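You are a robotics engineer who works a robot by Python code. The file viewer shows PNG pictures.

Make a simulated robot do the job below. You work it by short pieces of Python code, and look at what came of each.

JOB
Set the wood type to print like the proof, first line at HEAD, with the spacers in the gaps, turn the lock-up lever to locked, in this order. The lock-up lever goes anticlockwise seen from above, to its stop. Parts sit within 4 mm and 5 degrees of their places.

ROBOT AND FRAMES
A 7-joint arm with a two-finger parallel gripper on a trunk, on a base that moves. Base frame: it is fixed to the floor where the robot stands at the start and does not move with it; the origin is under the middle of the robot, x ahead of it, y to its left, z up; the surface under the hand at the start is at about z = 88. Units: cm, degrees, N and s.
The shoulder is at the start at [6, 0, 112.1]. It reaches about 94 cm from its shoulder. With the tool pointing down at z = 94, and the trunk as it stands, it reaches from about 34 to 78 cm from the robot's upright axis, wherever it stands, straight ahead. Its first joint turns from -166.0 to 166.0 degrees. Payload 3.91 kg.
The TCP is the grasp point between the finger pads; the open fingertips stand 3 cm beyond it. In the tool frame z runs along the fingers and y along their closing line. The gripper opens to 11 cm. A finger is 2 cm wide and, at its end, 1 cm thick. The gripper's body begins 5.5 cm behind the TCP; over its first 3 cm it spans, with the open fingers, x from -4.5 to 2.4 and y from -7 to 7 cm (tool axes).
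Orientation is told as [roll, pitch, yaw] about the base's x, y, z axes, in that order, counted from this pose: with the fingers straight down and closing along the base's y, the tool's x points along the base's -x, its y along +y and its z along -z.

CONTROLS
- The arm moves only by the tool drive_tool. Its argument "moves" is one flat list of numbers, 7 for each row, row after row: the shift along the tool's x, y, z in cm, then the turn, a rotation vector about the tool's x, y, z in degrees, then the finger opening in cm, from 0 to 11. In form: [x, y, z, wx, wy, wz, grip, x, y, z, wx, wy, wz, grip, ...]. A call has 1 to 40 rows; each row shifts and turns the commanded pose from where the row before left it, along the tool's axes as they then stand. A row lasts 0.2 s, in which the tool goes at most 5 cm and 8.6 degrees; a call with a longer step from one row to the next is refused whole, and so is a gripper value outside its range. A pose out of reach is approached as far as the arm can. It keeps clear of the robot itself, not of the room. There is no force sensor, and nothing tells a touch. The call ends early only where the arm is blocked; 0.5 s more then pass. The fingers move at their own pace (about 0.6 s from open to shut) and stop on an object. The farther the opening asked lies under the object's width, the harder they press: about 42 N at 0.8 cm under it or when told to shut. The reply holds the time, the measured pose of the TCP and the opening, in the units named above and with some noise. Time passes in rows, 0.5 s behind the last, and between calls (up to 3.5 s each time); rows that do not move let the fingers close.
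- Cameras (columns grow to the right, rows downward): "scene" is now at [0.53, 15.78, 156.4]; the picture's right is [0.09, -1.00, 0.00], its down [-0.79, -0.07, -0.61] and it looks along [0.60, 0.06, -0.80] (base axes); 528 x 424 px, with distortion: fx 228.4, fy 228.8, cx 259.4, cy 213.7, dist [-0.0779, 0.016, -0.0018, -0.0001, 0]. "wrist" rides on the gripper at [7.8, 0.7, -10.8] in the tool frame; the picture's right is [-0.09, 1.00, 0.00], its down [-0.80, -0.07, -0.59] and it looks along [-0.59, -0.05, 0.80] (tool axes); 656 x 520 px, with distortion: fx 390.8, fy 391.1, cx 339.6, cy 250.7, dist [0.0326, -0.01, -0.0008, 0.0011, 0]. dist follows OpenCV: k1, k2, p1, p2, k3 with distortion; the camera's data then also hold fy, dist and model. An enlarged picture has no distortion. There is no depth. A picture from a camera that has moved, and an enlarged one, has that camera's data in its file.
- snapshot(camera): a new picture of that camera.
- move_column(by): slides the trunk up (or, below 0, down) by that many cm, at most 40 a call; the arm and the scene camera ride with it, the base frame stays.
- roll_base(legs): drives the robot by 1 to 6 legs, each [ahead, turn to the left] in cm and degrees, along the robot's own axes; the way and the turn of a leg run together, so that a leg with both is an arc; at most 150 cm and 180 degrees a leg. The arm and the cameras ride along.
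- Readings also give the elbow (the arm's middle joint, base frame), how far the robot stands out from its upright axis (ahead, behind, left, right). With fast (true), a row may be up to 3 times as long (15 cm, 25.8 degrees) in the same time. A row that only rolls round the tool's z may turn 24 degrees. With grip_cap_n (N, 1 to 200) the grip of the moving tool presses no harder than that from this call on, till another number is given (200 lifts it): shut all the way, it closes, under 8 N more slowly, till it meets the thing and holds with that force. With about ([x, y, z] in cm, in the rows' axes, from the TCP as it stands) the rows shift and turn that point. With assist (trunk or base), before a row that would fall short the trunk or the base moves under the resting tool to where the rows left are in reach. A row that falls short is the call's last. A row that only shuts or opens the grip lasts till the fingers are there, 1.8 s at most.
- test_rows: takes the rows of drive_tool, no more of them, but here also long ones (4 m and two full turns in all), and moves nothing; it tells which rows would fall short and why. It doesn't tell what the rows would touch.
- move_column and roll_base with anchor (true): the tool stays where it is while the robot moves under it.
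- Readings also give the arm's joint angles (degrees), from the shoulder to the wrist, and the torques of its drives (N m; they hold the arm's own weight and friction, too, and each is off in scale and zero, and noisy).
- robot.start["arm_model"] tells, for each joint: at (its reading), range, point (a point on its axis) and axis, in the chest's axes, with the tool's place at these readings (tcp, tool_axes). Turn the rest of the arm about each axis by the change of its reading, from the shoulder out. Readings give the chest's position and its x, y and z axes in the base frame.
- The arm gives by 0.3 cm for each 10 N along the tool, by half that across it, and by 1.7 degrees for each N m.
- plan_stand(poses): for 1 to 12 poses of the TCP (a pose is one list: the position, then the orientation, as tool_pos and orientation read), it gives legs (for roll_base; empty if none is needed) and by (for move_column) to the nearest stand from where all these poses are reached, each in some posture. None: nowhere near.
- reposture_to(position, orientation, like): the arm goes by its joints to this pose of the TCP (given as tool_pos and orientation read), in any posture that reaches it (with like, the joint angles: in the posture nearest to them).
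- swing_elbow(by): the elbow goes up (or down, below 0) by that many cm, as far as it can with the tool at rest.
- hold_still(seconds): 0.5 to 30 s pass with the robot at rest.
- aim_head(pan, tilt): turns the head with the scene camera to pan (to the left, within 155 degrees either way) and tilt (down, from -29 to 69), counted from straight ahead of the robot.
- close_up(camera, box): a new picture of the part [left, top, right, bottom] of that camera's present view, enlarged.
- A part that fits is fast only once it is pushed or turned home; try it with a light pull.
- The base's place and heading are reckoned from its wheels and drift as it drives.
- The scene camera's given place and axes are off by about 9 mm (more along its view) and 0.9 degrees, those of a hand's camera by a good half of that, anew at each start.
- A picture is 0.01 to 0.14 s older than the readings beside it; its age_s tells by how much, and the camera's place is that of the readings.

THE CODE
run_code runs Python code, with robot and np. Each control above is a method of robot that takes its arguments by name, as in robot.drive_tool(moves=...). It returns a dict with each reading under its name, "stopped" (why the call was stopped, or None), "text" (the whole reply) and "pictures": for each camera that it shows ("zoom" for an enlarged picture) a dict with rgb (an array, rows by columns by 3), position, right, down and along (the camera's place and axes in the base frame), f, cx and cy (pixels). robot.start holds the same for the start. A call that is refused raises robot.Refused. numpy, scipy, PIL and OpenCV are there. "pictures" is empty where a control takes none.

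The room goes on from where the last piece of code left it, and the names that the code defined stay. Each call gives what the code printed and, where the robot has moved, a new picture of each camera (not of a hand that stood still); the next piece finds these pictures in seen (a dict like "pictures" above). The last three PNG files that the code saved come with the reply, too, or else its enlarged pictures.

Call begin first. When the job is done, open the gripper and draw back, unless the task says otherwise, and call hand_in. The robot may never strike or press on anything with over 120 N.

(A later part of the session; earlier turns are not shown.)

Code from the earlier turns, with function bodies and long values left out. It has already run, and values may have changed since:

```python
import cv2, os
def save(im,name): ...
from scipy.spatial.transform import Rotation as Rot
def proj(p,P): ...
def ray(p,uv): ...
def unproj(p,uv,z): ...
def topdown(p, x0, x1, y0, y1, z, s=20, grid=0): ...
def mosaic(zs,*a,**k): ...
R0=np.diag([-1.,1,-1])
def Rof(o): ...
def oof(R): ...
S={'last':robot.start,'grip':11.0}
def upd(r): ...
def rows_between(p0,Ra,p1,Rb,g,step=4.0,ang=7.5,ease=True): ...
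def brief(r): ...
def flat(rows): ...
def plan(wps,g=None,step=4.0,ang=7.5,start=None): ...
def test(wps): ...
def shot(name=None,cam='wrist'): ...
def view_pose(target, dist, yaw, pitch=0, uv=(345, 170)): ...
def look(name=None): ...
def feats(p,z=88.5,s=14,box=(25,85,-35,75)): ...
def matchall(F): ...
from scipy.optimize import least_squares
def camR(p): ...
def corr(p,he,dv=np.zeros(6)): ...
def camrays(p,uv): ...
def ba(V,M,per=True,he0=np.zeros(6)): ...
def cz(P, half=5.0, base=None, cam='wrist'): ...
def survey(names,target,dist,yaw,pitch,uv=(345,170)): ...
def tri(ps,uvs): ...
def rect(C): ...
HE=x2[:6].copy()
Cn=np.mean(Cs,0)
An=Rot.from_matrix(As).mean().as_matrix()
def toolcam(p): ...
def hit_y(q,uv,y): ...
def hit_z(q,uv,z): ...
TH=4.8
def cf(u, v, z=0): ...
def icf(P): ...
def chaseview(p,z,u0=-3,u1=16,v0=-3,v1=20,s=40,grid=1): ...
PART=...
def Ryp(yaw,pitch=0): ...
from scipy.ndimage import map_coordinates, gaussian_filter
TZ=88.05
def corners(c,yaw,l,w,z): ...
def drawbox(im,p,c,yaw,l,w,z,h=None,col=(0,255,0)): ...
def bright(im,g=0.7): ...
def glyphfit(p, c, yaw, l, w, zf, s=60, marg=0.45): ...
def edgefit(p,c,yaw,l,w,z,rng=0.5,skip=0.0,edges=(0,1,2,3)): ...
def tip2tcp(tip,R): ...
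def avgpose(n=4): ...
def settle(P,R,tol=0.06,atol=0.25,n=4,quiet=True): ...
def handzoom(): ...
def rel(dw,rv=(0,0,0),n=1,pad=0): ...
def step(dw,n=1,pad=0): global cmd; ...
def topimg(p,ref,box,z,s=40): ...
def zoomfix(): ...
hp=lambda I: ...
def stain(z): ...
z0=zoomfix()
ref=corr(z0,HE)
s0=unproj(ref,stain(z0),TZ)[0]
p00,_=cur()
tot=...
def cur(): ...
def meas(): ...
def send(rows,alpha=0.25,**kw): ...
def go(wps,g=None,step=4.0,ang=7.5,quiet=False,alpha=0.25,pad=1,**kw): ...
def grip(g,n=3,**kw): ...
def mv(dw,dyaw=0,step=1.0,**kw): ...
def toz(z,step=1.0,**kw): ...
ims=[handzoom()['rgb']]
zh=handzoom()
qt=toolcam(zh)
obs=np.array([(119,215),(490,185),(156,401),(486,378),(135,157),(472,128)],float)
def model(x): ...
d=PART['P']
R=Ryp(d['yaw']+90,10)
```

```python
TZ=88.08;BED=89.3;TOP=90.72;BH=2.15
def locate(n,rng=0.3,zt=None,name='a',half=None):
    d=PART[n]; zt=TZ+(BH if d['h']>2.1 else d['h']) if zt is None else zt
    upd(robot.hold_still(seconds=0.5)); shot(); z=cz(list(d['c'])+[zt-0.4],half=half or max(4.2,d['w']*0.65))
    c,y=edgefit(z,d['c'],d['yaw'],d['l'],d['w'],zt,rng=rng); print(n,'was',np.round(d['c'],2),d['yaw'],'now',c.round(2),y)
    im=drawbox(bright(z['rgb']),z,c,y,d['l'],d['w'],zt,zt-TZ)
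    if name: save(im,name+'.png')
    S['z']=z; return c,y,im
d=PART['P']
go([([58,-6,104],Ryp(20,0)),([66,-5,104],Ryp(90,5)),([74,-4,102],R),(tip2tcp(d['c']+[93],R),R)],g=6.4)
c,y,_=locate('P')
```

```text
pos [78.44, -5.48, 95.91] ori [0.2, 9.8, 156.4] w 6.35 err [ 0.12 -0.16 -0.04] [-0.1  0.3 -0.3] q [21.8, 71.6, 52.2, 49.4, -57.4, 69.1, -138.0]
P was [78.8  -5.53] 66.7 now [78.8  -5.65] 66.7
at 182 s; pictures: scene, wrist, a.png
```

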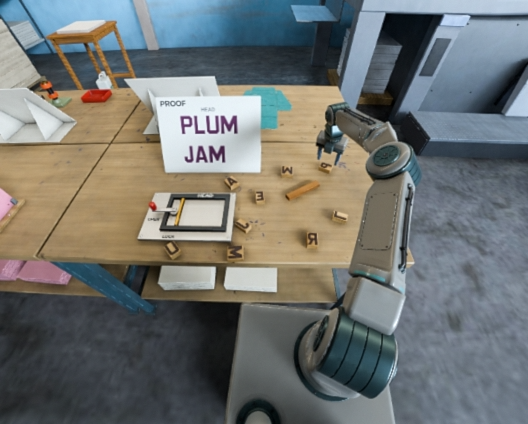

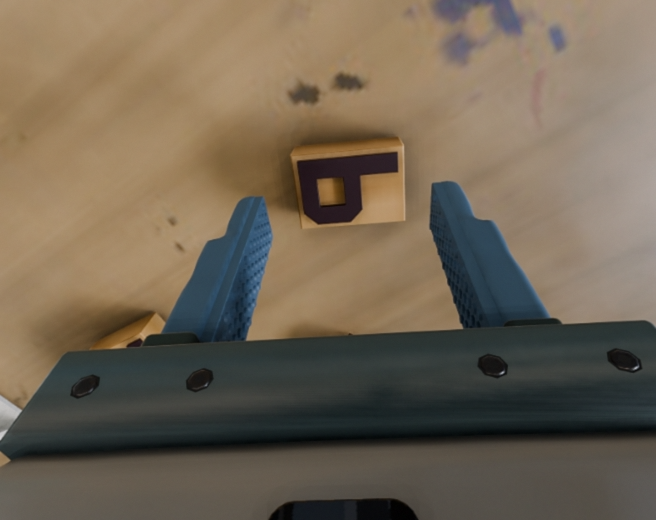

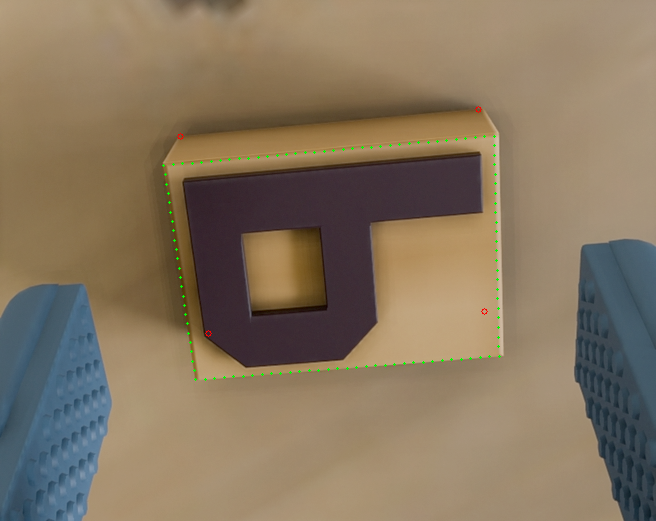

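```python
R=Ryp(y+90,10)
go([(tip2tcp([*c,91.0],R),R),(tip2tcp([*c,89.1],R),R)],step=1.5)
ims=[handzoom()['rgb']]
print(grip(5.5),grip(5.1),grip(4.7)); ims.append(handzoom()['rgb'])
zpick=cur()[0][2]
mv([-0.3,0,3]); ims.append(handzoom()['rgb'])
save(bright(np.hstack(ims)),'a.png')
```

```text
pos [78.38, -5.47, 91.95] ori [0.2, 9.8, 156.9] w 6.35 err [ 0.06 -0.03 -0.1 ] [-0.1  0.3  0.2] q [21.8, 73.9, 50.6, 50.7, -58.2, 65.5, -137.4]
5.46 5.11 4.97
pos [78.1, -5.47, 94.94] ori [0.0, 10.1, 156.9] w 4.97 err [ 0.06 -0.02 -0.09] [-0.  -0.2  0.2] q [23.0, 71.7, 52.8, 51.9, -58.6, 67.6, -137.1]
at 187 s; pictures: scene, wrist, a.png
```

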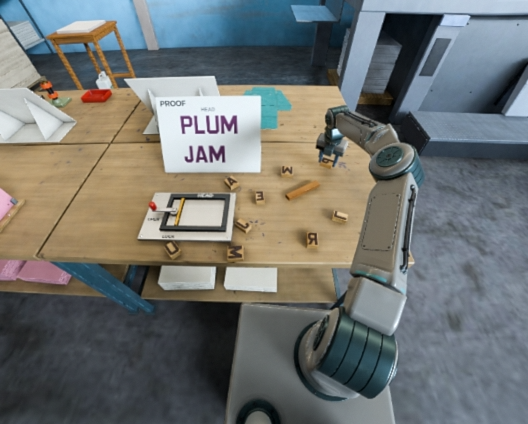

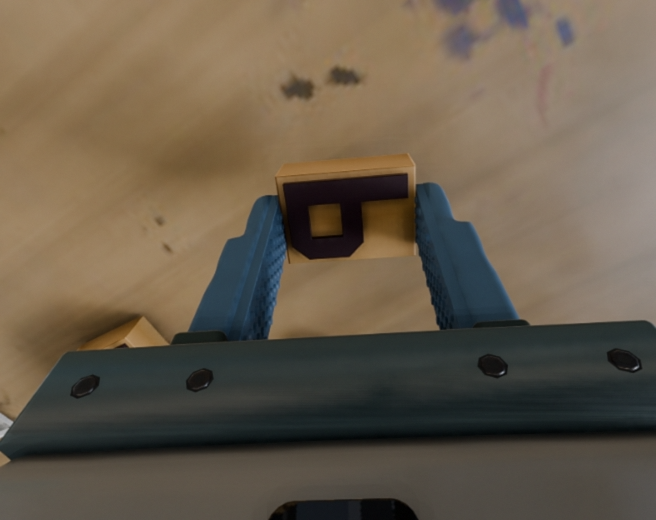

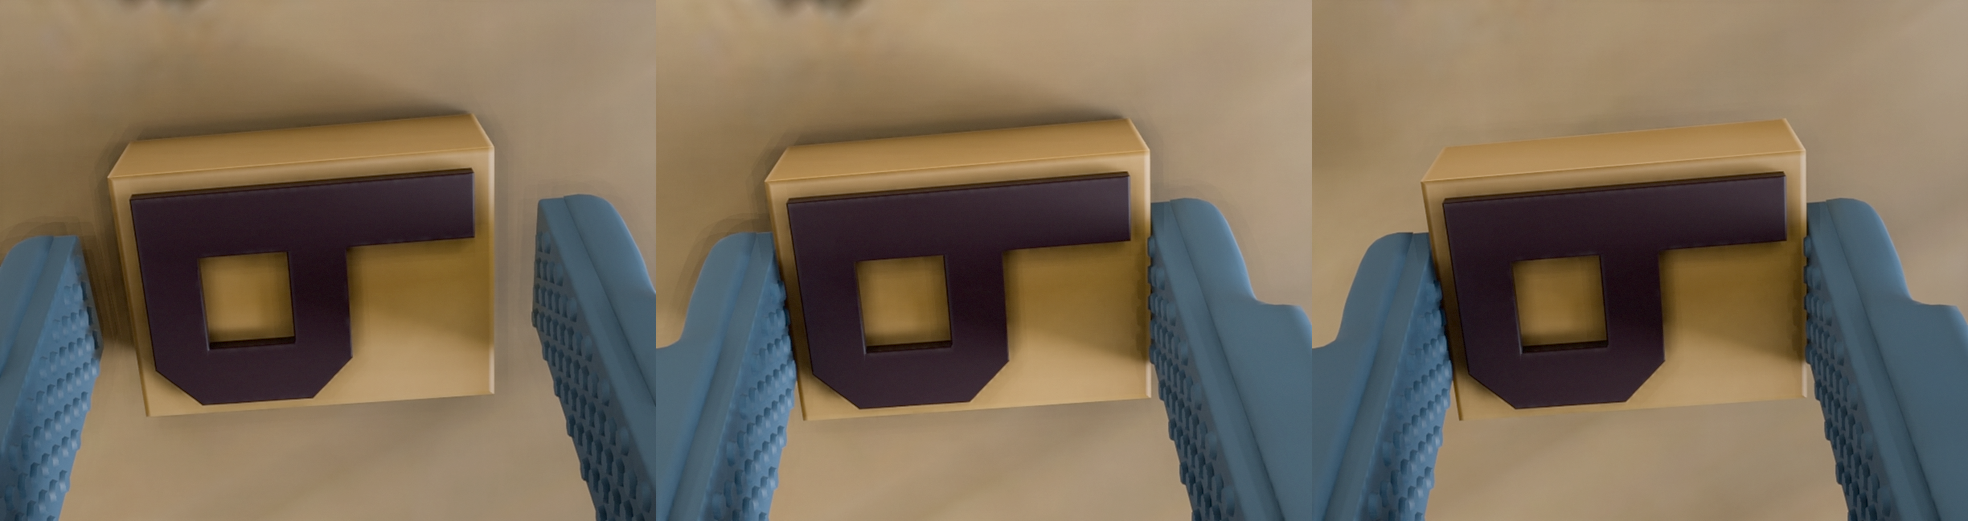

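```python
R=Ryp(94.8,10); st=[50,12.0]
p,Rc=cur()
go([(p+[-3,0,4],Rc),(tip2tcp(st+[96],R),R)],step=3)
go([(tip2tcp(st+[91],R),R),(tip2tcp(st+[89.15],R),R)],step=1.5)
print(grip(5.5),grip(6.4))
PART['P'].update(c=st,yaw=4.8)
mv([0,0,2.5]); go([(st+[96],Ryp(94.8))])
c,y,_=locate('P')
```

```text
pos [50.04, 12.87, 99.0] ori [-0.1, 10.0, 95.0] w 4.97 err [0.08 0.35 0.05] [ 0.  -0.1  0.2] q [15.4, 36.9, 46.6, 112.1, -45.1, 54.5, -37.8]
pos [49.85, 12.5, 92.1] ori [-0.1, 10.0, 95.1] w 4.97 err [-0.11 -0.02 -0.  ] [ 0.  -0.1  0.3] q [11.6, 43.9, 41.0, 113.5, -53.3, 48.1, -31.0]
5.5 6.38
pos [49.85, 12.36, 94.54] ori [0.0, 10.1, 94.5] w 6.38 err [-0.08 -0.15 -0.06] [-0.1  0.  -0.4] q [13.1, 41.2, 42.9, 113.3, -50.2, 50.3, -33.2]
pos [49.81, 12.12, 95.98] ori [-0.4, 0.4, 94.4] w 6.38 err [-0.19  0.12 -0.02] [-0.4 -0.4 -0.4] q [22.4, 40.3, 48.8, 115.1, -44.4, 44.7, -41.3]
P was [50. 12.] 4.8 now [49.71 11.88] 4.55
at 198 s; pictures: scene, wrist, a.png
```

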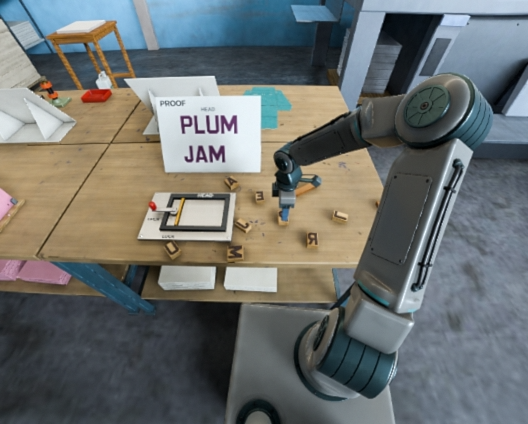

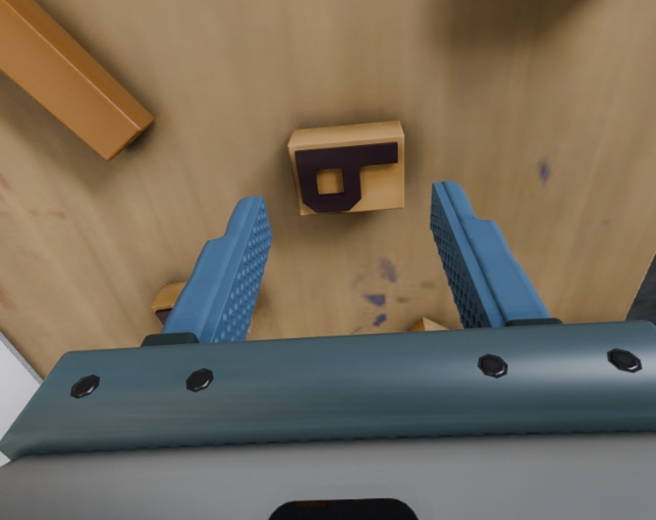

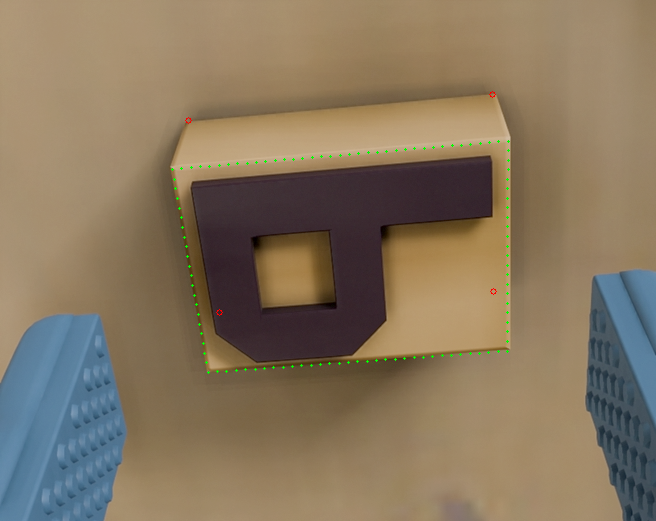

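```python
def flipcam(p):
    q=toolcam(p)
    for k in ['position','right','down','along']: q[k]=R0@q[k]
    return q
def pick(n,c,y,ztcp=92.6,squeeze=0.3,lift=3.0):
    d=PART[n]; R=Ryp(y+90)
    go([([*c,ztcp+1.8],R)],step=1.5,quiet=True); go([([*c,ztcp],R)],step=1.0)
    l=d['l']; print('grip',grip(l+0.5),grip(l+0.1),grip(l-squeeze))
    d['ztop']=TZ+(BH if d['h']>2.1 else d['h'])-ztcp; d['zpick']=ztcp
    mv([0,0,lift],quiet=True); print('held',S['last']['width'])
def inhand(n,rng=0.35):
    d=PART[n]; z=handzoom(); q=flipcam(z)
    c,y=edgefit(q,[0,0.07],-90,d['l'],d['w'],d['ztop'],rng=rng)
    d['hc']=c; d['hy']=y; print('in hand',c.round(2),y)
    return drawbox(bright(z['rgb']),q,c,y,d['l'],d['w'],d['ztop'],BH if d['h']>2.1 else d['h'])
def place_pose(n,u,v,z,dyaw=0):
    d=PART[n]; yaw=TH+dyaw-d['hy']; R=Ryp(yaw)
    off=Rot.from_euler('z',yaw,degrees=True).apply([d['hc'][0],d['hc'][1]-0.0,0])
    return cf(u,v,z)-off,R
def tcp_from_cam(p):
    # true tool pose as the picture's camera data tell it (uncorrected picture)
    R=camR(p)@An.T; return p['position']-R@Cn,R
IW,IH=15.65,12.78
def overlay(n,p_raw,z=None,u0=-2.5,u1=8,v0=-2.5,v1=8,s=80,others=()):
    z=TOP if z is None else z
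    q=corr(p_raw,HE); im=chaseview(q,z,u0,u1,v0,v1,s=s,grid=1)
    px=lambda u,v:(int(round((v1-v)*s)),int(round((u-u0)*s)))
    def poly(pts,col):
        for i in range(len(pts)):
            a,b=np.array(px(*pts[i])),np.array(px(*pts[(i+1)%len(pts)]))
            for t in np.linspace(0,1,max(2,int(np.linalg.norm(b-a)/10))): cv2.circle(im,tuple(int(k) for k in np.round(a+(b-a)*t)),1,col,-1)
    poly([(0,0),(IH,0),(IH,IW),(0,IW)],(255,60,60))
    if n:
        d=PART[n]; P,R=tcp_from_cam(p_raw)
        C=corners(d['hc'],d['hy'],d['l'],d['w'],d['ztop']); Cb=C.copy(); Cb[:,2]-=BH if d['h']>2.1 else d['h']
        W=(Cb@R0)@R.T+P; UV=icf(W); poly([tuple(k) for k in UV],(0,255,0))
        print('held footprint u',UV[:,0].round(2),'v',UV[:,1].round(2),'bottom z',W[:,2].round(2),'cam-cmd',(P-cur()[0]).round(2))
    return im
def widezoom(box=(130,20,580,376)):
    upd(robot.hold_still(seconds=0.5)); return dict(robot.close_up(camera='wrist',box=list(box))['pictures']['zoom'])
pick('P',c,y); im1=inhand('P')
P_,R_=place_pose('P',0.3+2.5,0.35+3.55/2,95.8)
go([(cur()[0]+[0,0,3],None),(P_+[0,0,3],R_)]); go([(P_,R_)],step=1.5)
zw=widezoom(); save(im1,'a.png'); save(overlay('P',zw),'b.png')
```

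```text
pos [49.79, 11.97, 92.63] ori [0.2, -0.2, 94.5] w 6.38 err [0.08 0.09 0.03] [ 0.2  0.2 -0. ] q [20.3, 43.6, 45.1, 115.7, -47.5, 41.2, -39.2]
grip 5.5 5.09 4.99
held 4.99
in hand [0.05 0.07] -89.75
pos [52.96, 36.21, 98.79] ori [0.0, -0.1, 94.5] w 4.99 err [-0.08 -0.1  -0.01] [ 0.1  0.  -0. ] q [-9.3, 53.1, 47.6, 83.0, -41.6, 62.4, -29.5]
pos [53.18, 36.17, 95.67] ori [0.0, -0.1, 94.5] w 4.99 err [ 0.14 -0.14 -0.13] [ 0.1  0.  -0. ] q [-10.0, 55.3, 45.8, 83.5, -43.0, 59.6, -28.8]
held footprint u [5.26 0.26 0.27 5.27] v [3.9  3.89 0.34 0.35] bottom z [91.3  91.3  91.29 91.29] cam-cmd [0.   0.02 0.04]
at 207 s; pictures: scene, wrist, a.png, b.png
```

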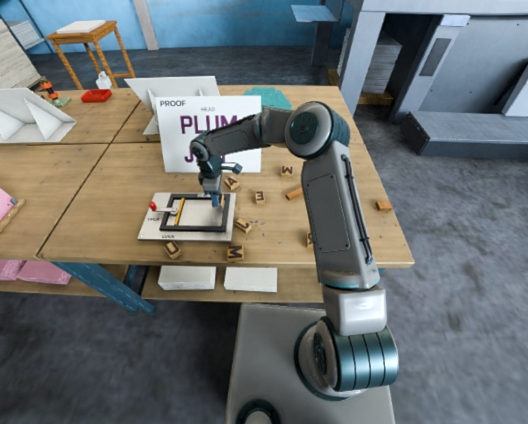

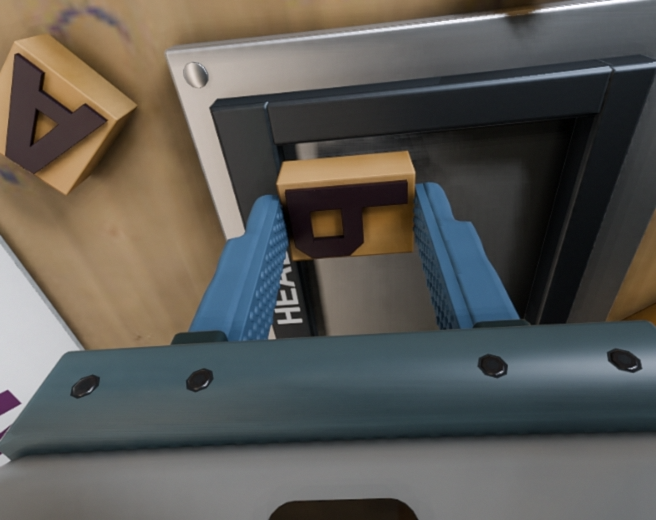

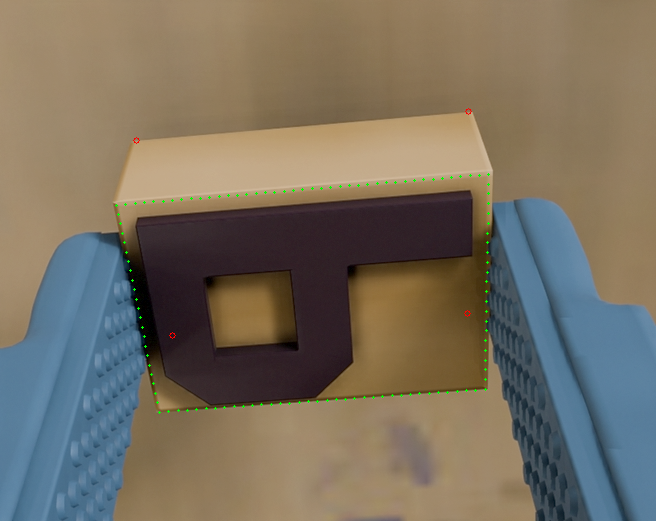

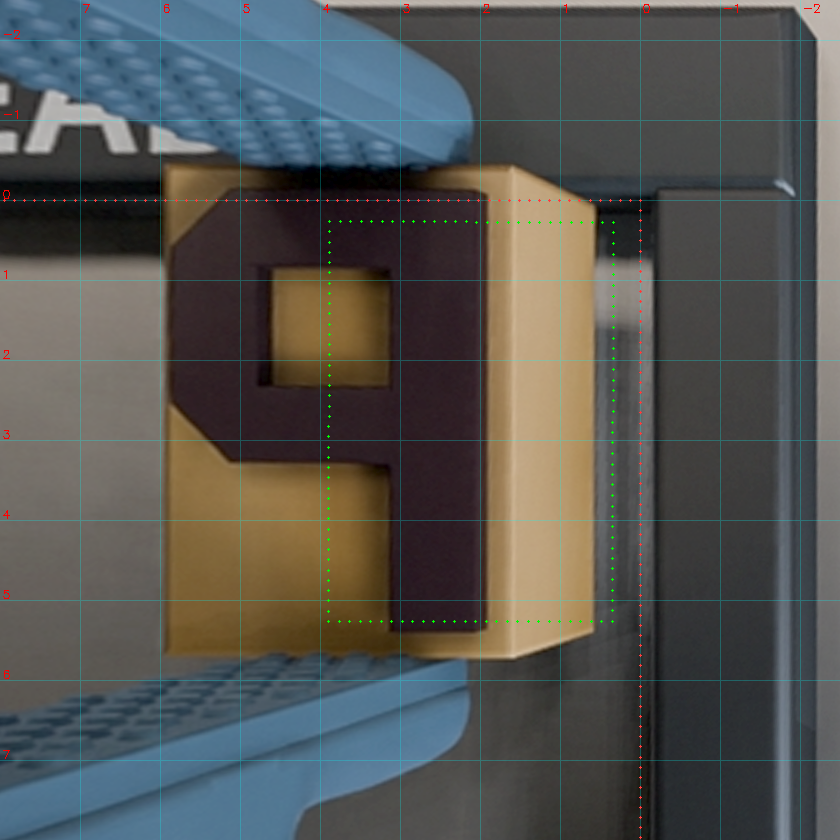

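```python
def cmv(du,dv,dz=0,dyaw=0,step=0.6,**kw):
    d=cf(du,dv)-cf(0,0); d[2]=dz; return mv(d,dyaw,step=step,**kw)
toz(93.95,step=0.6)
zw=widezoom(); i1=overlay('P',zw,s=60)
cmv(-0.22,-0.38,0,alpha=0)
zw=widezoom(); i2=overlay('P',zw,s=60)
save(np.hstack([i1,i2]),'b.png'); save(inhand('P'),'a.png')
```

```text
pos [53.02, 36.16, 93.75] ori [0.0, -0.1, 94.5] w 4.99 err [-0.06 -0.11 -0.2 ] [ 0.1  0.  -0. ] q [-10.1, 57.2, 45.7, 83.9, -45.0, 58.2, -27.6]
held footprint u [5.31 0.31 0.31 5.31] v [3.88 3.88 0.33 0.33] bottom z [89.46 89.45 89.44 89.45] cam-cmd [-0.03  0.03  0.07]
pos [53.4, 35.94, 93.74] ori [0.0, -0.2, 94.5] w 4.99 err [ 0.09  0.05 -0.16] [ 0.2  0.  -0. ] q [-9.7, 57.2, 45.7, 83.8, -44.9, 58.1, -28.1]
held footprint u [5.17 0.17 0.17 5.17] v [3.72 3.72 0.17 0.17] bottom z [89.21 89.2  89.19 89.2 ] cam-cmd [-0.12  0.24 -0.18]
in hand [0.06 0.07] -89.75
at 210 s; pictures: scene, wrist, b.png, a.png
```

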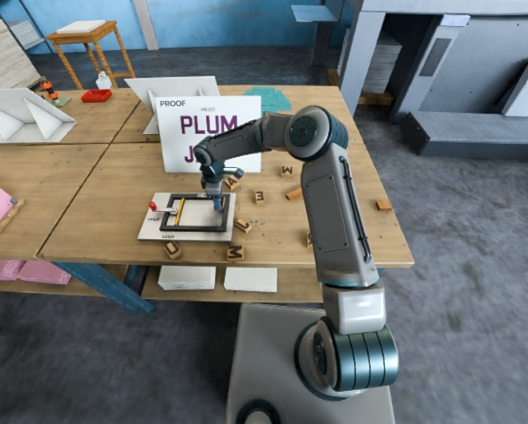

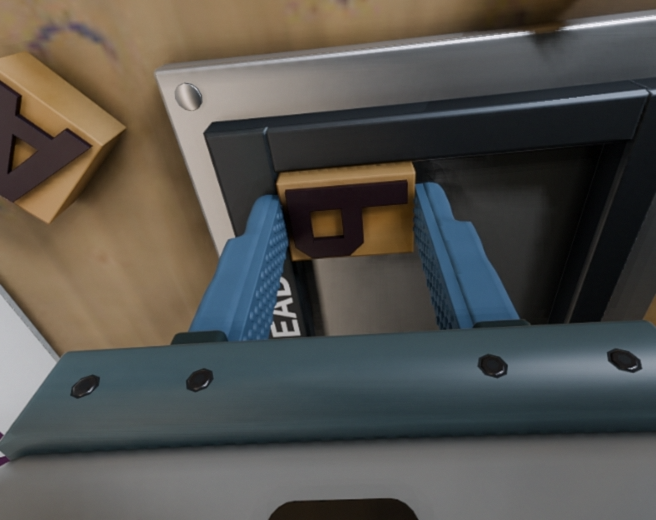

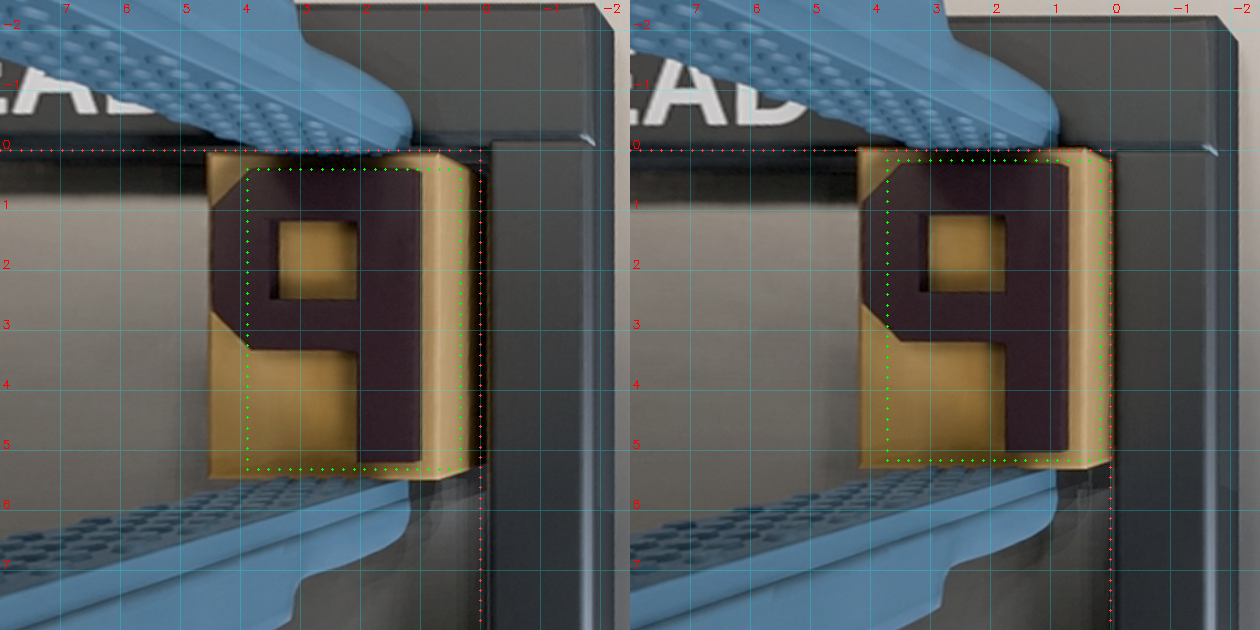

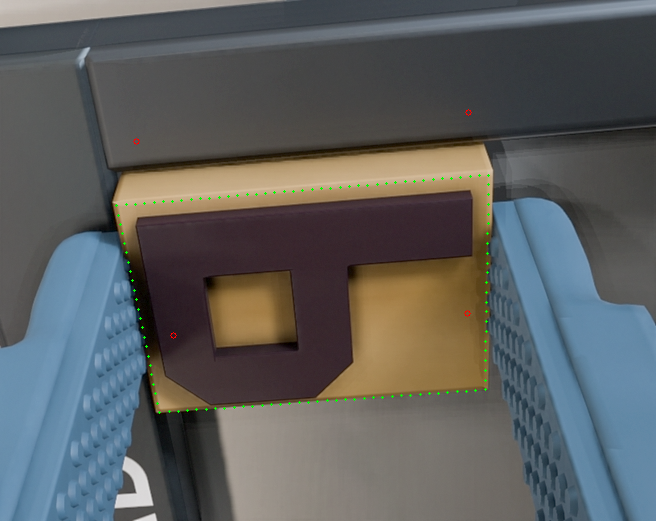

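```python
cmv(0,-0.12,-0.03,alpha=0)
save(inhand('P'),'a.png')
print(grip(5.1),grip(5.8))
toz(98,step=1.0)
zw=widezoom(); save(overlay(None,zw,z=BED+BH,s=70),'b.png')
```

```text
pos [53.35, 35.91, 93.92] ori [0.0, -0.3, 94.6] w 4.99 err [0.03 0.14 0.05] [0.3 0.  0.1] q [-9.5, 57.2, 45.8, 83.9, -44.9, 58.1, -28.2]
in hand [0.06 0.07] -89.75
5.09 5.76
pos [53.46, 35.88, 98.09] ori [0.0, 0.0, 94.6] w 5.76 err [0.14 0.11 0.09] [-0.  -0.   0.1] q [-9.0, 53.8, 47.4, 82.8, -42.2, 62.1, -29.9]
at 215 s; pictures: scene, wrist, a.png, b.png
```

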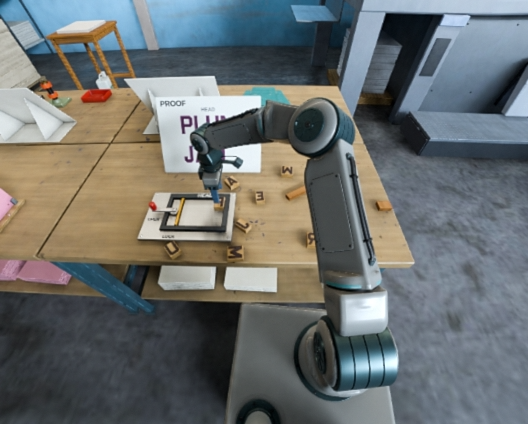

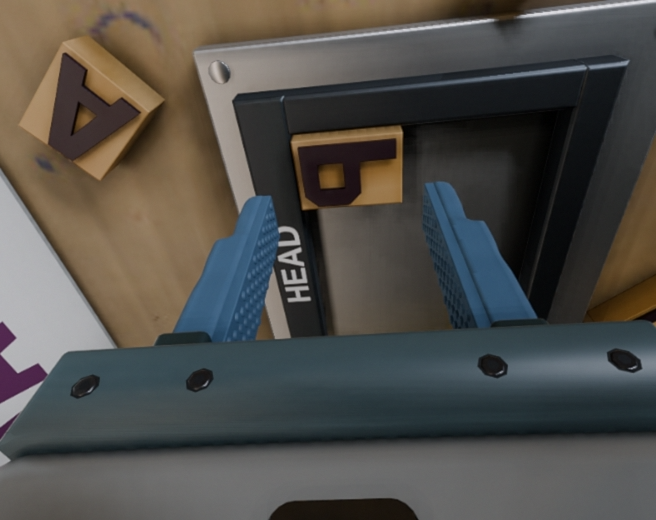

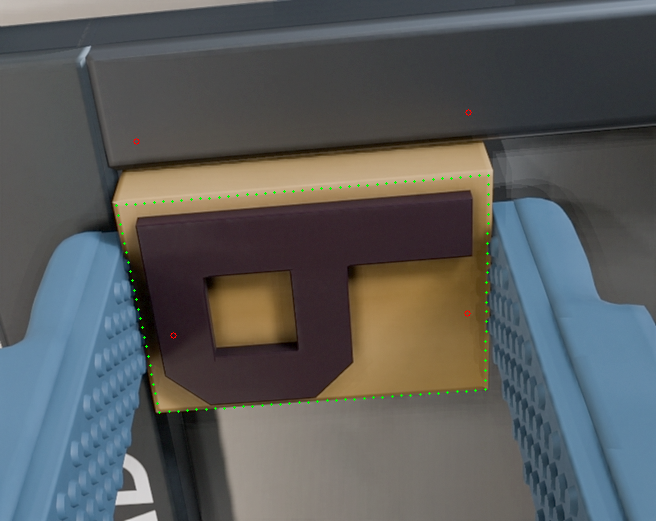

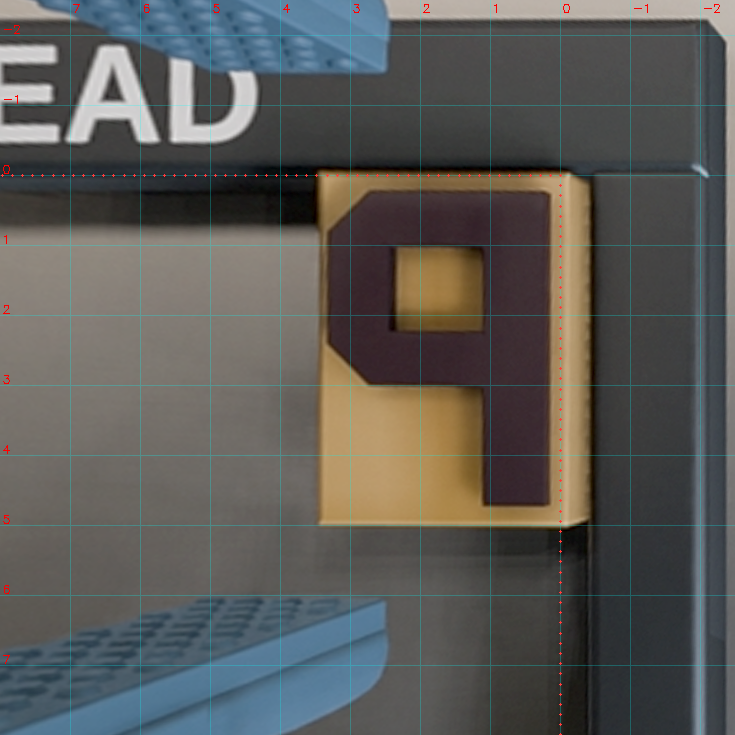

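```python
CO=cf(0,-0.08)[:2]
def goto_part(n,via=None,g=None,zh=96.0,zs=102):
    d=PART[n]; R=Ryp(d['yaw']+90); p,Rc=cur()
    wps=[([p[0],p[1],max(p[2],zs)],Rc)]+(via or [])+[([*d['c'],zs],R)]
    go(wps,g=g or d['l']+1.3,quiet=True); go([([*d['c'],zh],R)],step=2.0)
def hover(n,u,v,z=96.6,via=None,zs=101):
    P_,R_=place_pose(n,u,v,z); p,Rc=cur()
    go([([p[0],p[1],zs],Rc)]+(via or [])+[([P_[0],P_[1],zs],R_)],step=3.5,quiet=True); go([(P_,R_)],step=1.5)
goto_part('L'); c,y,im0=locate('L',rng=0.4,name=None)
pick('L',c,y); im1=inhand('L'); save(np.hstack([im0,im1]),'a.png')
hover('L',0.28+2.5,3.55+0.35+3.15/2)
zw=widezoom(); save(overlay('L',zw,z=BED+BH,v0=-1,v1=9.5,s=70),'b.png')
```

```text
pos [51.71, -8.67, 96.02] ori [-0.1, -0.3, -16.9] w 6.28 err [-0.21  0.08  0.02] [-0.2 -0.3 -0.2] q [29.0, 32.9, 23.0, 112.9, -20.5, 37.8, 23.9]
L was [51.92 -8.75] -106.7 now [51.79 -8.75] -106.45
pos [51.88, -8.83, 92.66] ori [-0.1, -0.3, -16.5] w 6.28 err [ 0.09 -0.08  0.06] [-0.2 -0.3 -0.1] q [27.2, 36.8, 20.6, 113.2, -22.7, 33.7, 25.0]
grip 5.47 5.09 4.97
held 4.97
in hand [0.02 0.06] -89.75
pos [52.89, 39.59, 96.63] ori [0.1, -0.1, 94.6] w 4.97 err [ 0.12 -0.01  0.03] [0.1 0.1 0.1] q [-13.7, 57.4, 47.2, 77.9, -43.5, 63.4, -27.7]
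held footprint u [5.28 0.28 0.27 5.27] v [7.24 7.25 4.1  4.09] bottom z [92.07 92.06 92.05 92.07] cam-cmd [-0.02  0.19 -0.02]
at 233 s; pictures: scene, wrist, a.png, b.png
```

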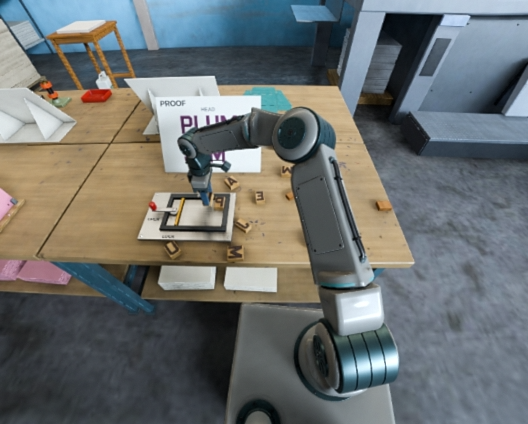

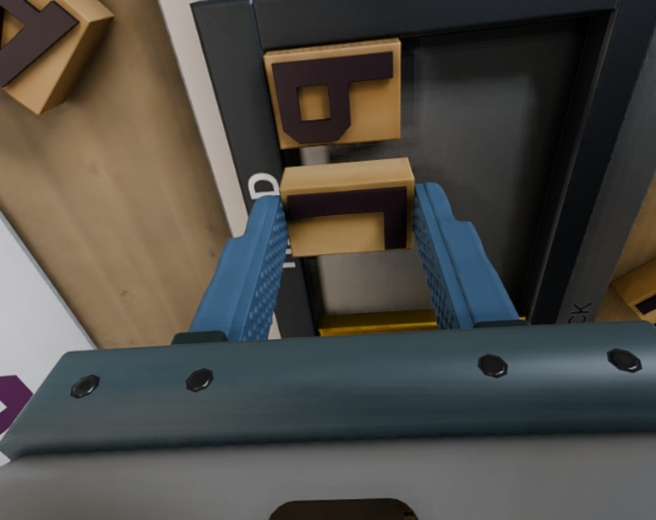

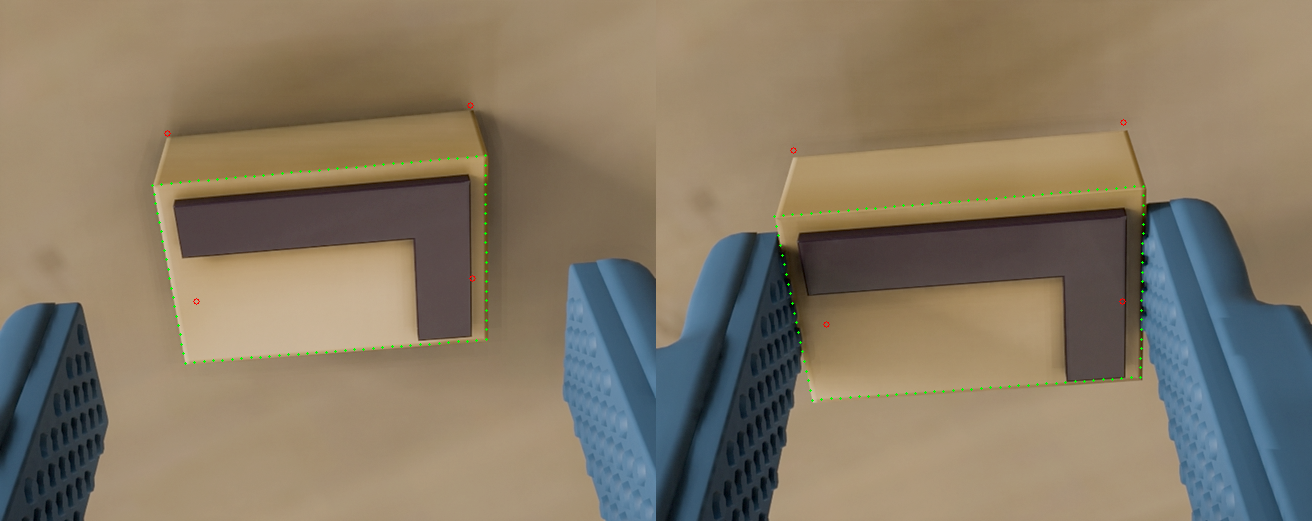

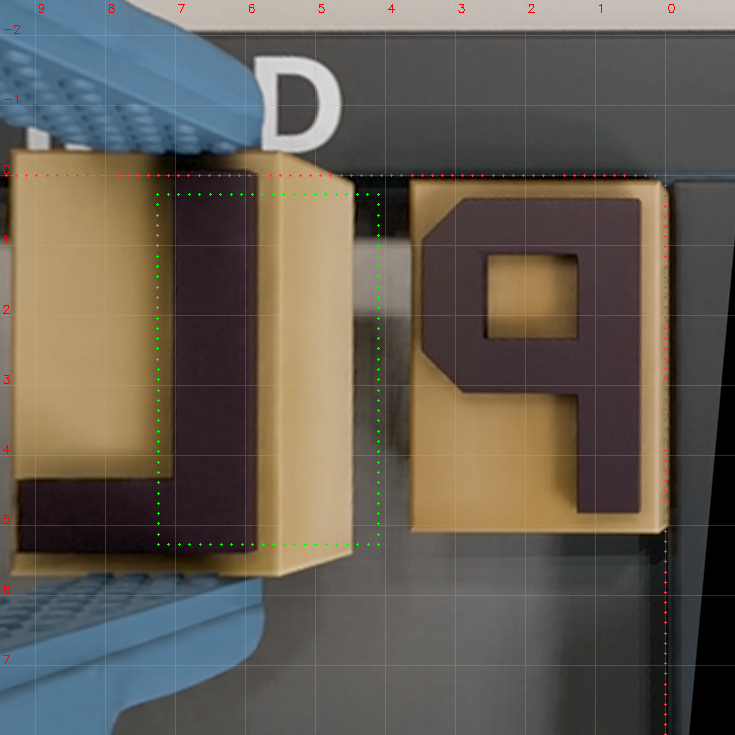

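```python
toz(93.92,step=0.6)
zw=widezoom(); i1=overlay('L',zw,z=BED+BH,v0=-1,v1=9,s=60)
cmv(-0.24,-0.47,-0.02,alpha=0)
zw=widezoom(); i2=overlay('L',zw,z=BED+BH,v0=-1,v1=9,s=60)
save(np.hstack([i1,i2]),'b.png'); save(inhand('L'),'a.png')
```

```text
pos [52.87, 39.58, 93.98] ori [0.1, -0.1, 94.6] w 4.97 err [ 0.07 -0.02  0.06] [0.1 0.1 0. ] q [-14.3, 59.3, 45.7, 78.4, -44.6, 60.9, -27.0]
held footprint u [5.3 0.3 0.3 5.3] v [7.11 7.12 3.97 3.96] bottom z [89.46 89.45 89.44 89.46] cam-cmd [-0.06  0.06  0.04]
pos [53.11, 39.14, 93.94] ori [0.1, -0.1, 94.6] w 4.97 err [ 0.01 -0.    0.02] [0.1 0.1 0. ] q [-13.9, 59.2, 45.6, 78.8, -44.6, 60.6, -27.3]
held footprint u [5.18 0.18 0.18 5.18] v [6.83 6.83 3.68 3.68] bottom z [89.37 89.37 89.36 89.37] cam-cmd [-0.2   0.23 -0.03]
in hand [0.03 0.09] -89.75
at 236 s; pictures: scene, wrist, b.png, a.png
```

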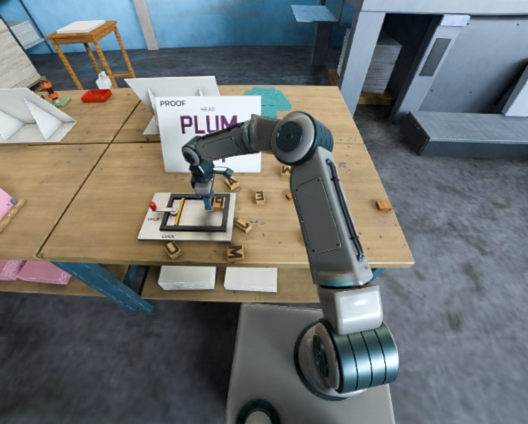

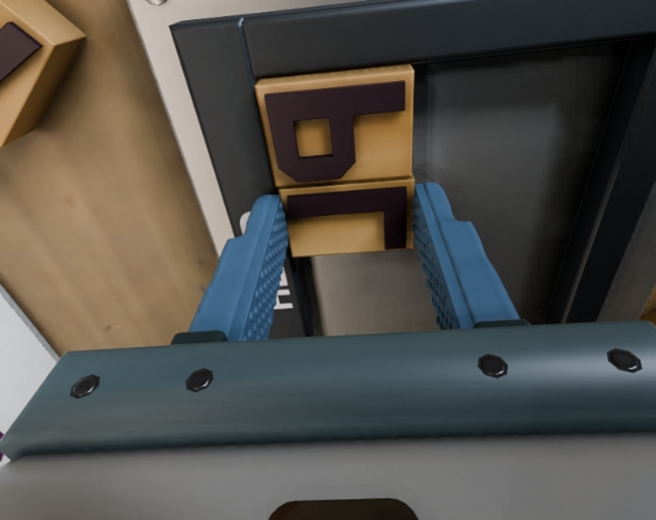

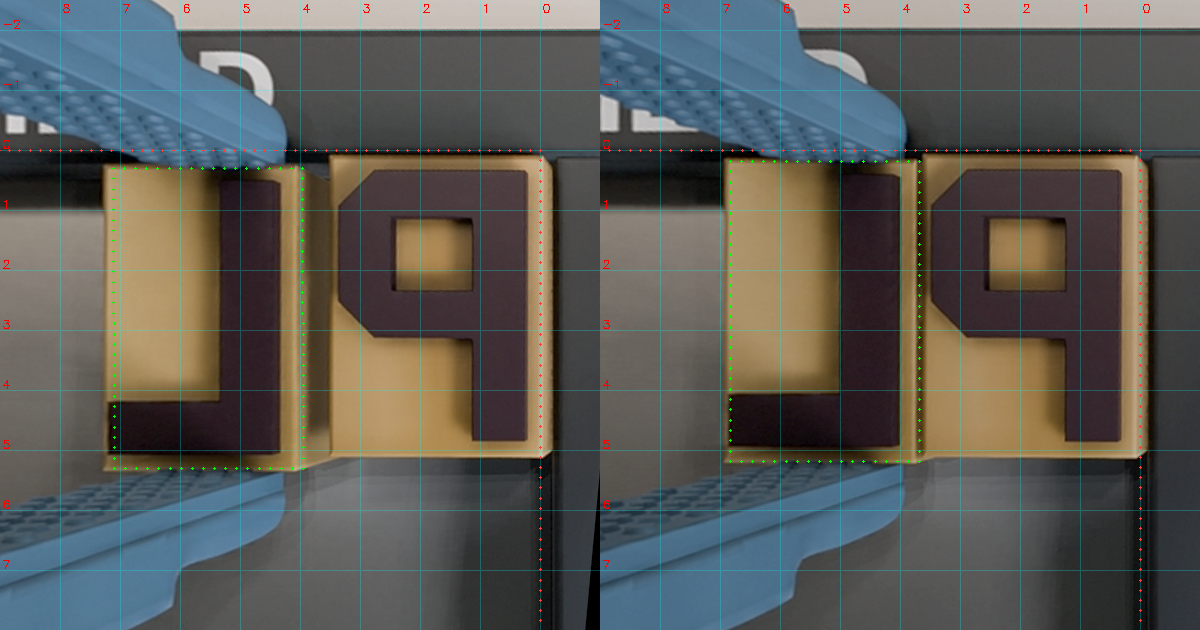

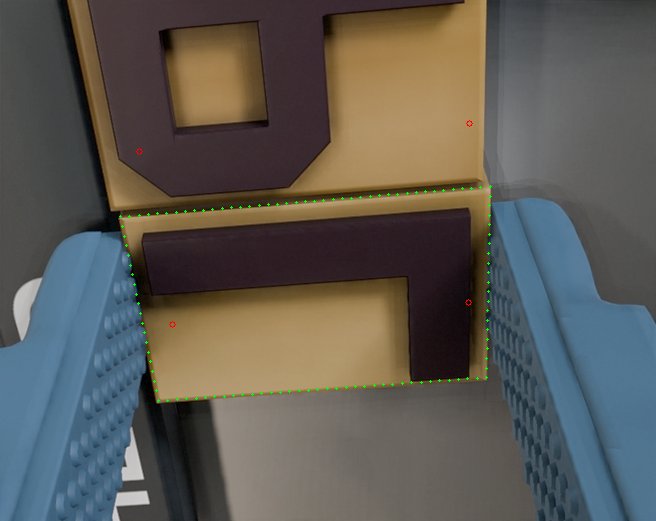

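```python
cmv(-0.1,-0.08,-0.05,alpha=0)
print(grip(5.1),grip(5.8))
toz(98.5,step=1.0)
zw=widezoom(); save(overlay(None,zw,z=BED+BH,v0=-1,v1=9.5,s=70),'b.png')
goto_part('U',zs=101); c,y,im0=locate('U',rng=0.35)
```

```text
pos [53.18, 39.08, 93.93] ori [0.1, -0.2, 94.6] w 4.97 err [-0.02  0.01  0.06] [0.2 0.1 0. ] q [-13.7, 59.2, 45.6, 78.8, -44.6, 60.5, -27.5]
5.1 5.81
pos [53.26, 39.0, 98.56] ori [0.1, -0.1, 94.6] w 5.81 err [ 0.06 -0.07  0.06] [0.1 0.1 0. ] q [-13.1, 55.6, 47.2, 77.5, -41.8, 64.8, -29.3]
pos [32.93, 47.98, 95.88] ori [0.2, -0.1, 136.8] w 6.29 err [-0.08  0.06 -0.12] [-0.1  0.2 -0.1] q [-25.0, 54.8, 55.3, 94.3, -51.0, 59.6, -39.9]
U was [33.01 47.92] 46.9 now [33.04 47.82] 46.9
at 244 s; pictures: scene, wrist, b.png, a.png
```

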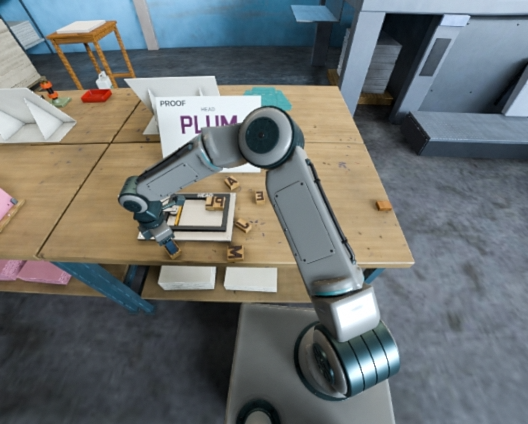

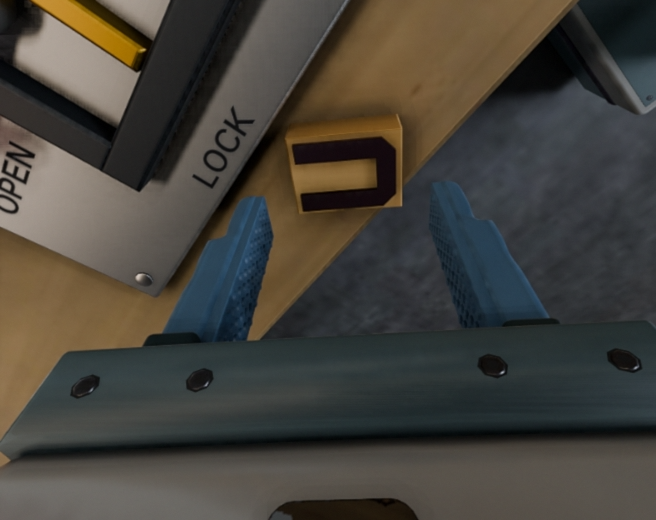

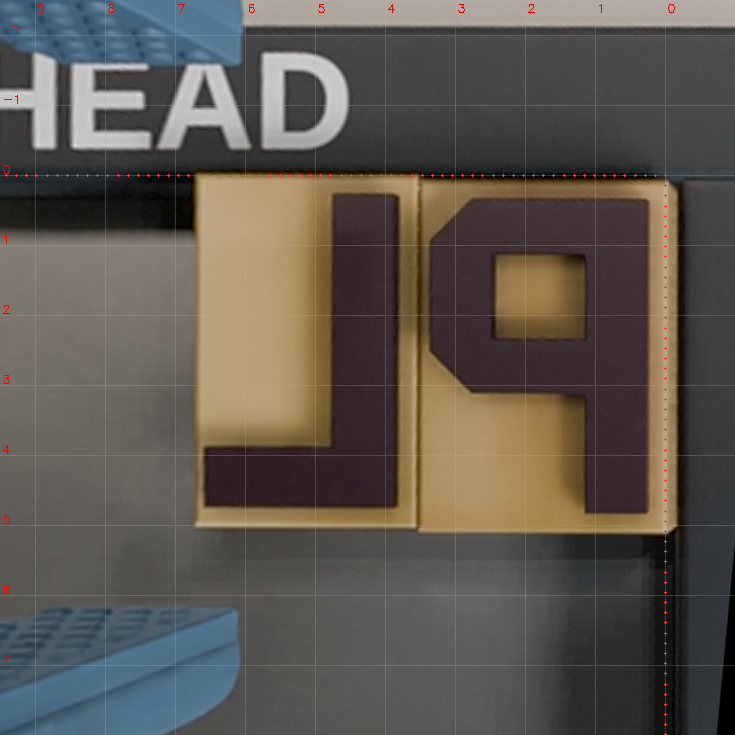

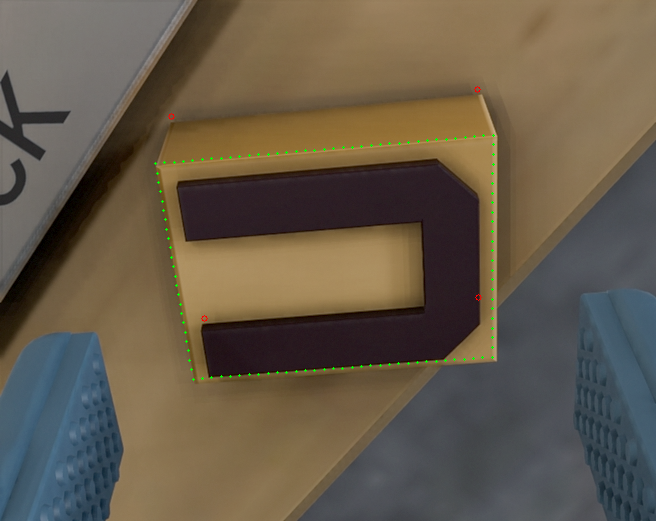

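```python
pick('U',c,y); im1=inhand('U'); save(im1,'a.png')
hover('U',0.25+2.5,6.72+0.35+3.72/2)
zw=widezoom(); save(overlay('U',zw,z=BED+BH,v0=2,v1=13,s=70),'b.png')
```

```text
pos [32.85, 47.88, 92.73] ori [0.2, -0.1, 136.8] w 6.29 err [-0.19  0.06  0.13] [-0.1  0.2 -0.1] q [-26.2, 57.2, 52.7, 95.0, -53.2, 56.4, -38.7]
grip 5.51 5.1 4.99
held 4.99
in hand [-0.27  0.08] -90.25
pos [52.35, 43.46, 96.58] ori [0.0, 0.1, 95.1] w 4.99 err [-0.16  0.13 -0.02] [-0.1 -0.   0. ] q [-19.1, 60.5, 47.0, 70.9, -44.0, 66.5, -27.2]
held footprint u [5.3 0.3 0.3 5.3] v [11.11 11.12  7.4   7.39] bottom z [92.08 92.08 92.08 92.09] cam-cmd [-0.03  0.3   0.01]
at 255 s; pictures: scene, wrist, a.png, b.png
```

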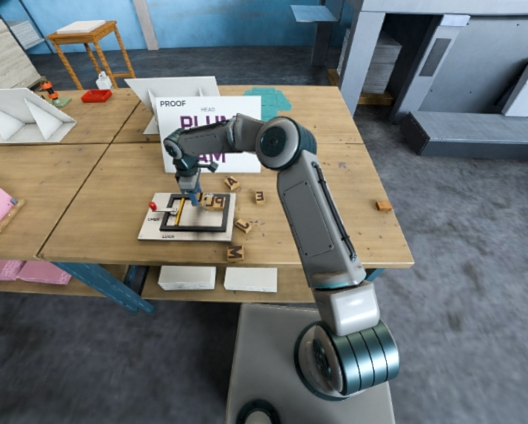

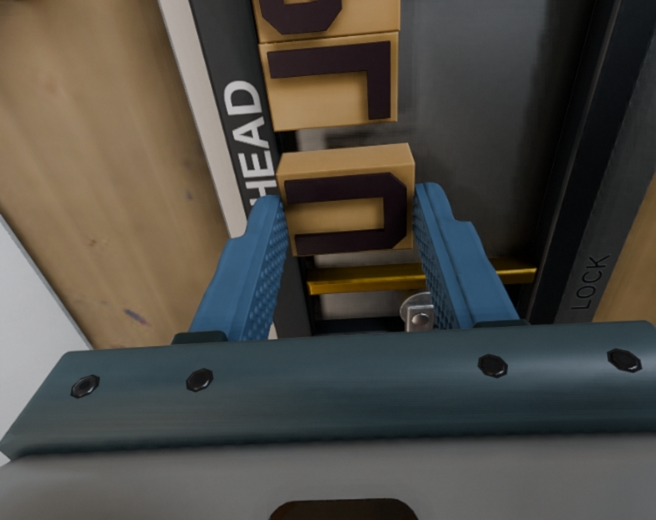

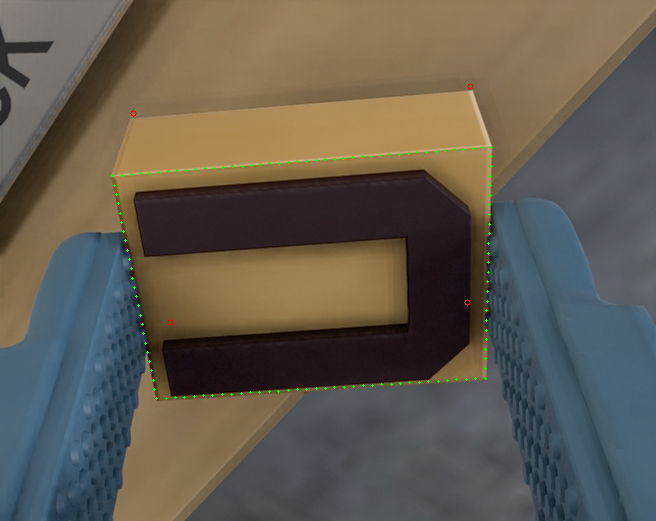

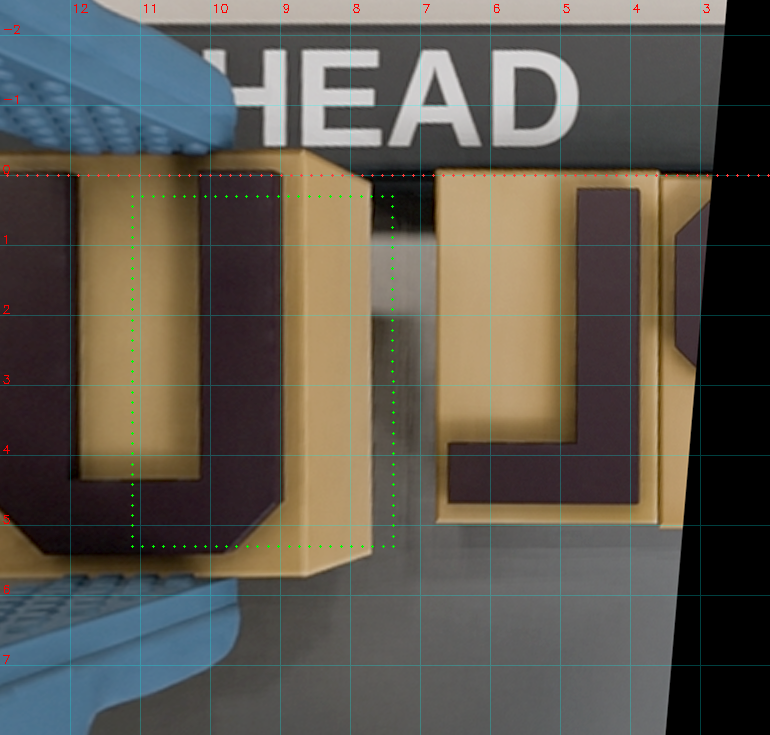

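```python
toz(93.88,step=0.6)
zw=widezoom(); i1=overlay('U',zw,z=BED+BH,v0=3,v1=13,s=60)
cmv(-0.3,-0.55,0,alpha=0)
zw=widezoom(); i2=overlay('U',zw,z=BED+BH,v0=3,v1=13,s=60)
save(np.hstack([i1,i2]),'b.png'); save(inhand('U'),'a.png')
```

```text
pos [52.33, 43.47, 93.92] ori [0.0, 0.1, 95.1] w 4.99 err [-0.14  0.1   0.04] [-0.1 -0.   0. ] q [-19.5, 62.4, 45.6, 71.5, -44.9, 64.0, -26.7]
held footprint u [5.42 0.42 0.42 5.42] v [11.   11.01  7.29  7.28] bottom z [89.38 89.37 89.39 89.39] cam-cmd [-0.11  0.16  0.01]
pos [52.73, 42.9, 94.02] ori [0.0, 0.1, 95.1] w 4.99 err [-0.05  0.03  0.13] [-0.1 -0.   0. ] q [-18.7, 62.1, 45.6, 71.9, -44.8, 63.8, -27.2]
held footprint u [5.14 0.14 0.13 5.13] v [10.59 10.6   6.88  6.87] bottom z [89.51 89.5  89.51 89.52] cam-cmd [-0.13  0.29  0.14]
in hand [-0.29  0.09] -90.25
at 258 s; pictures: scene, wrist, b.png, a.png
```

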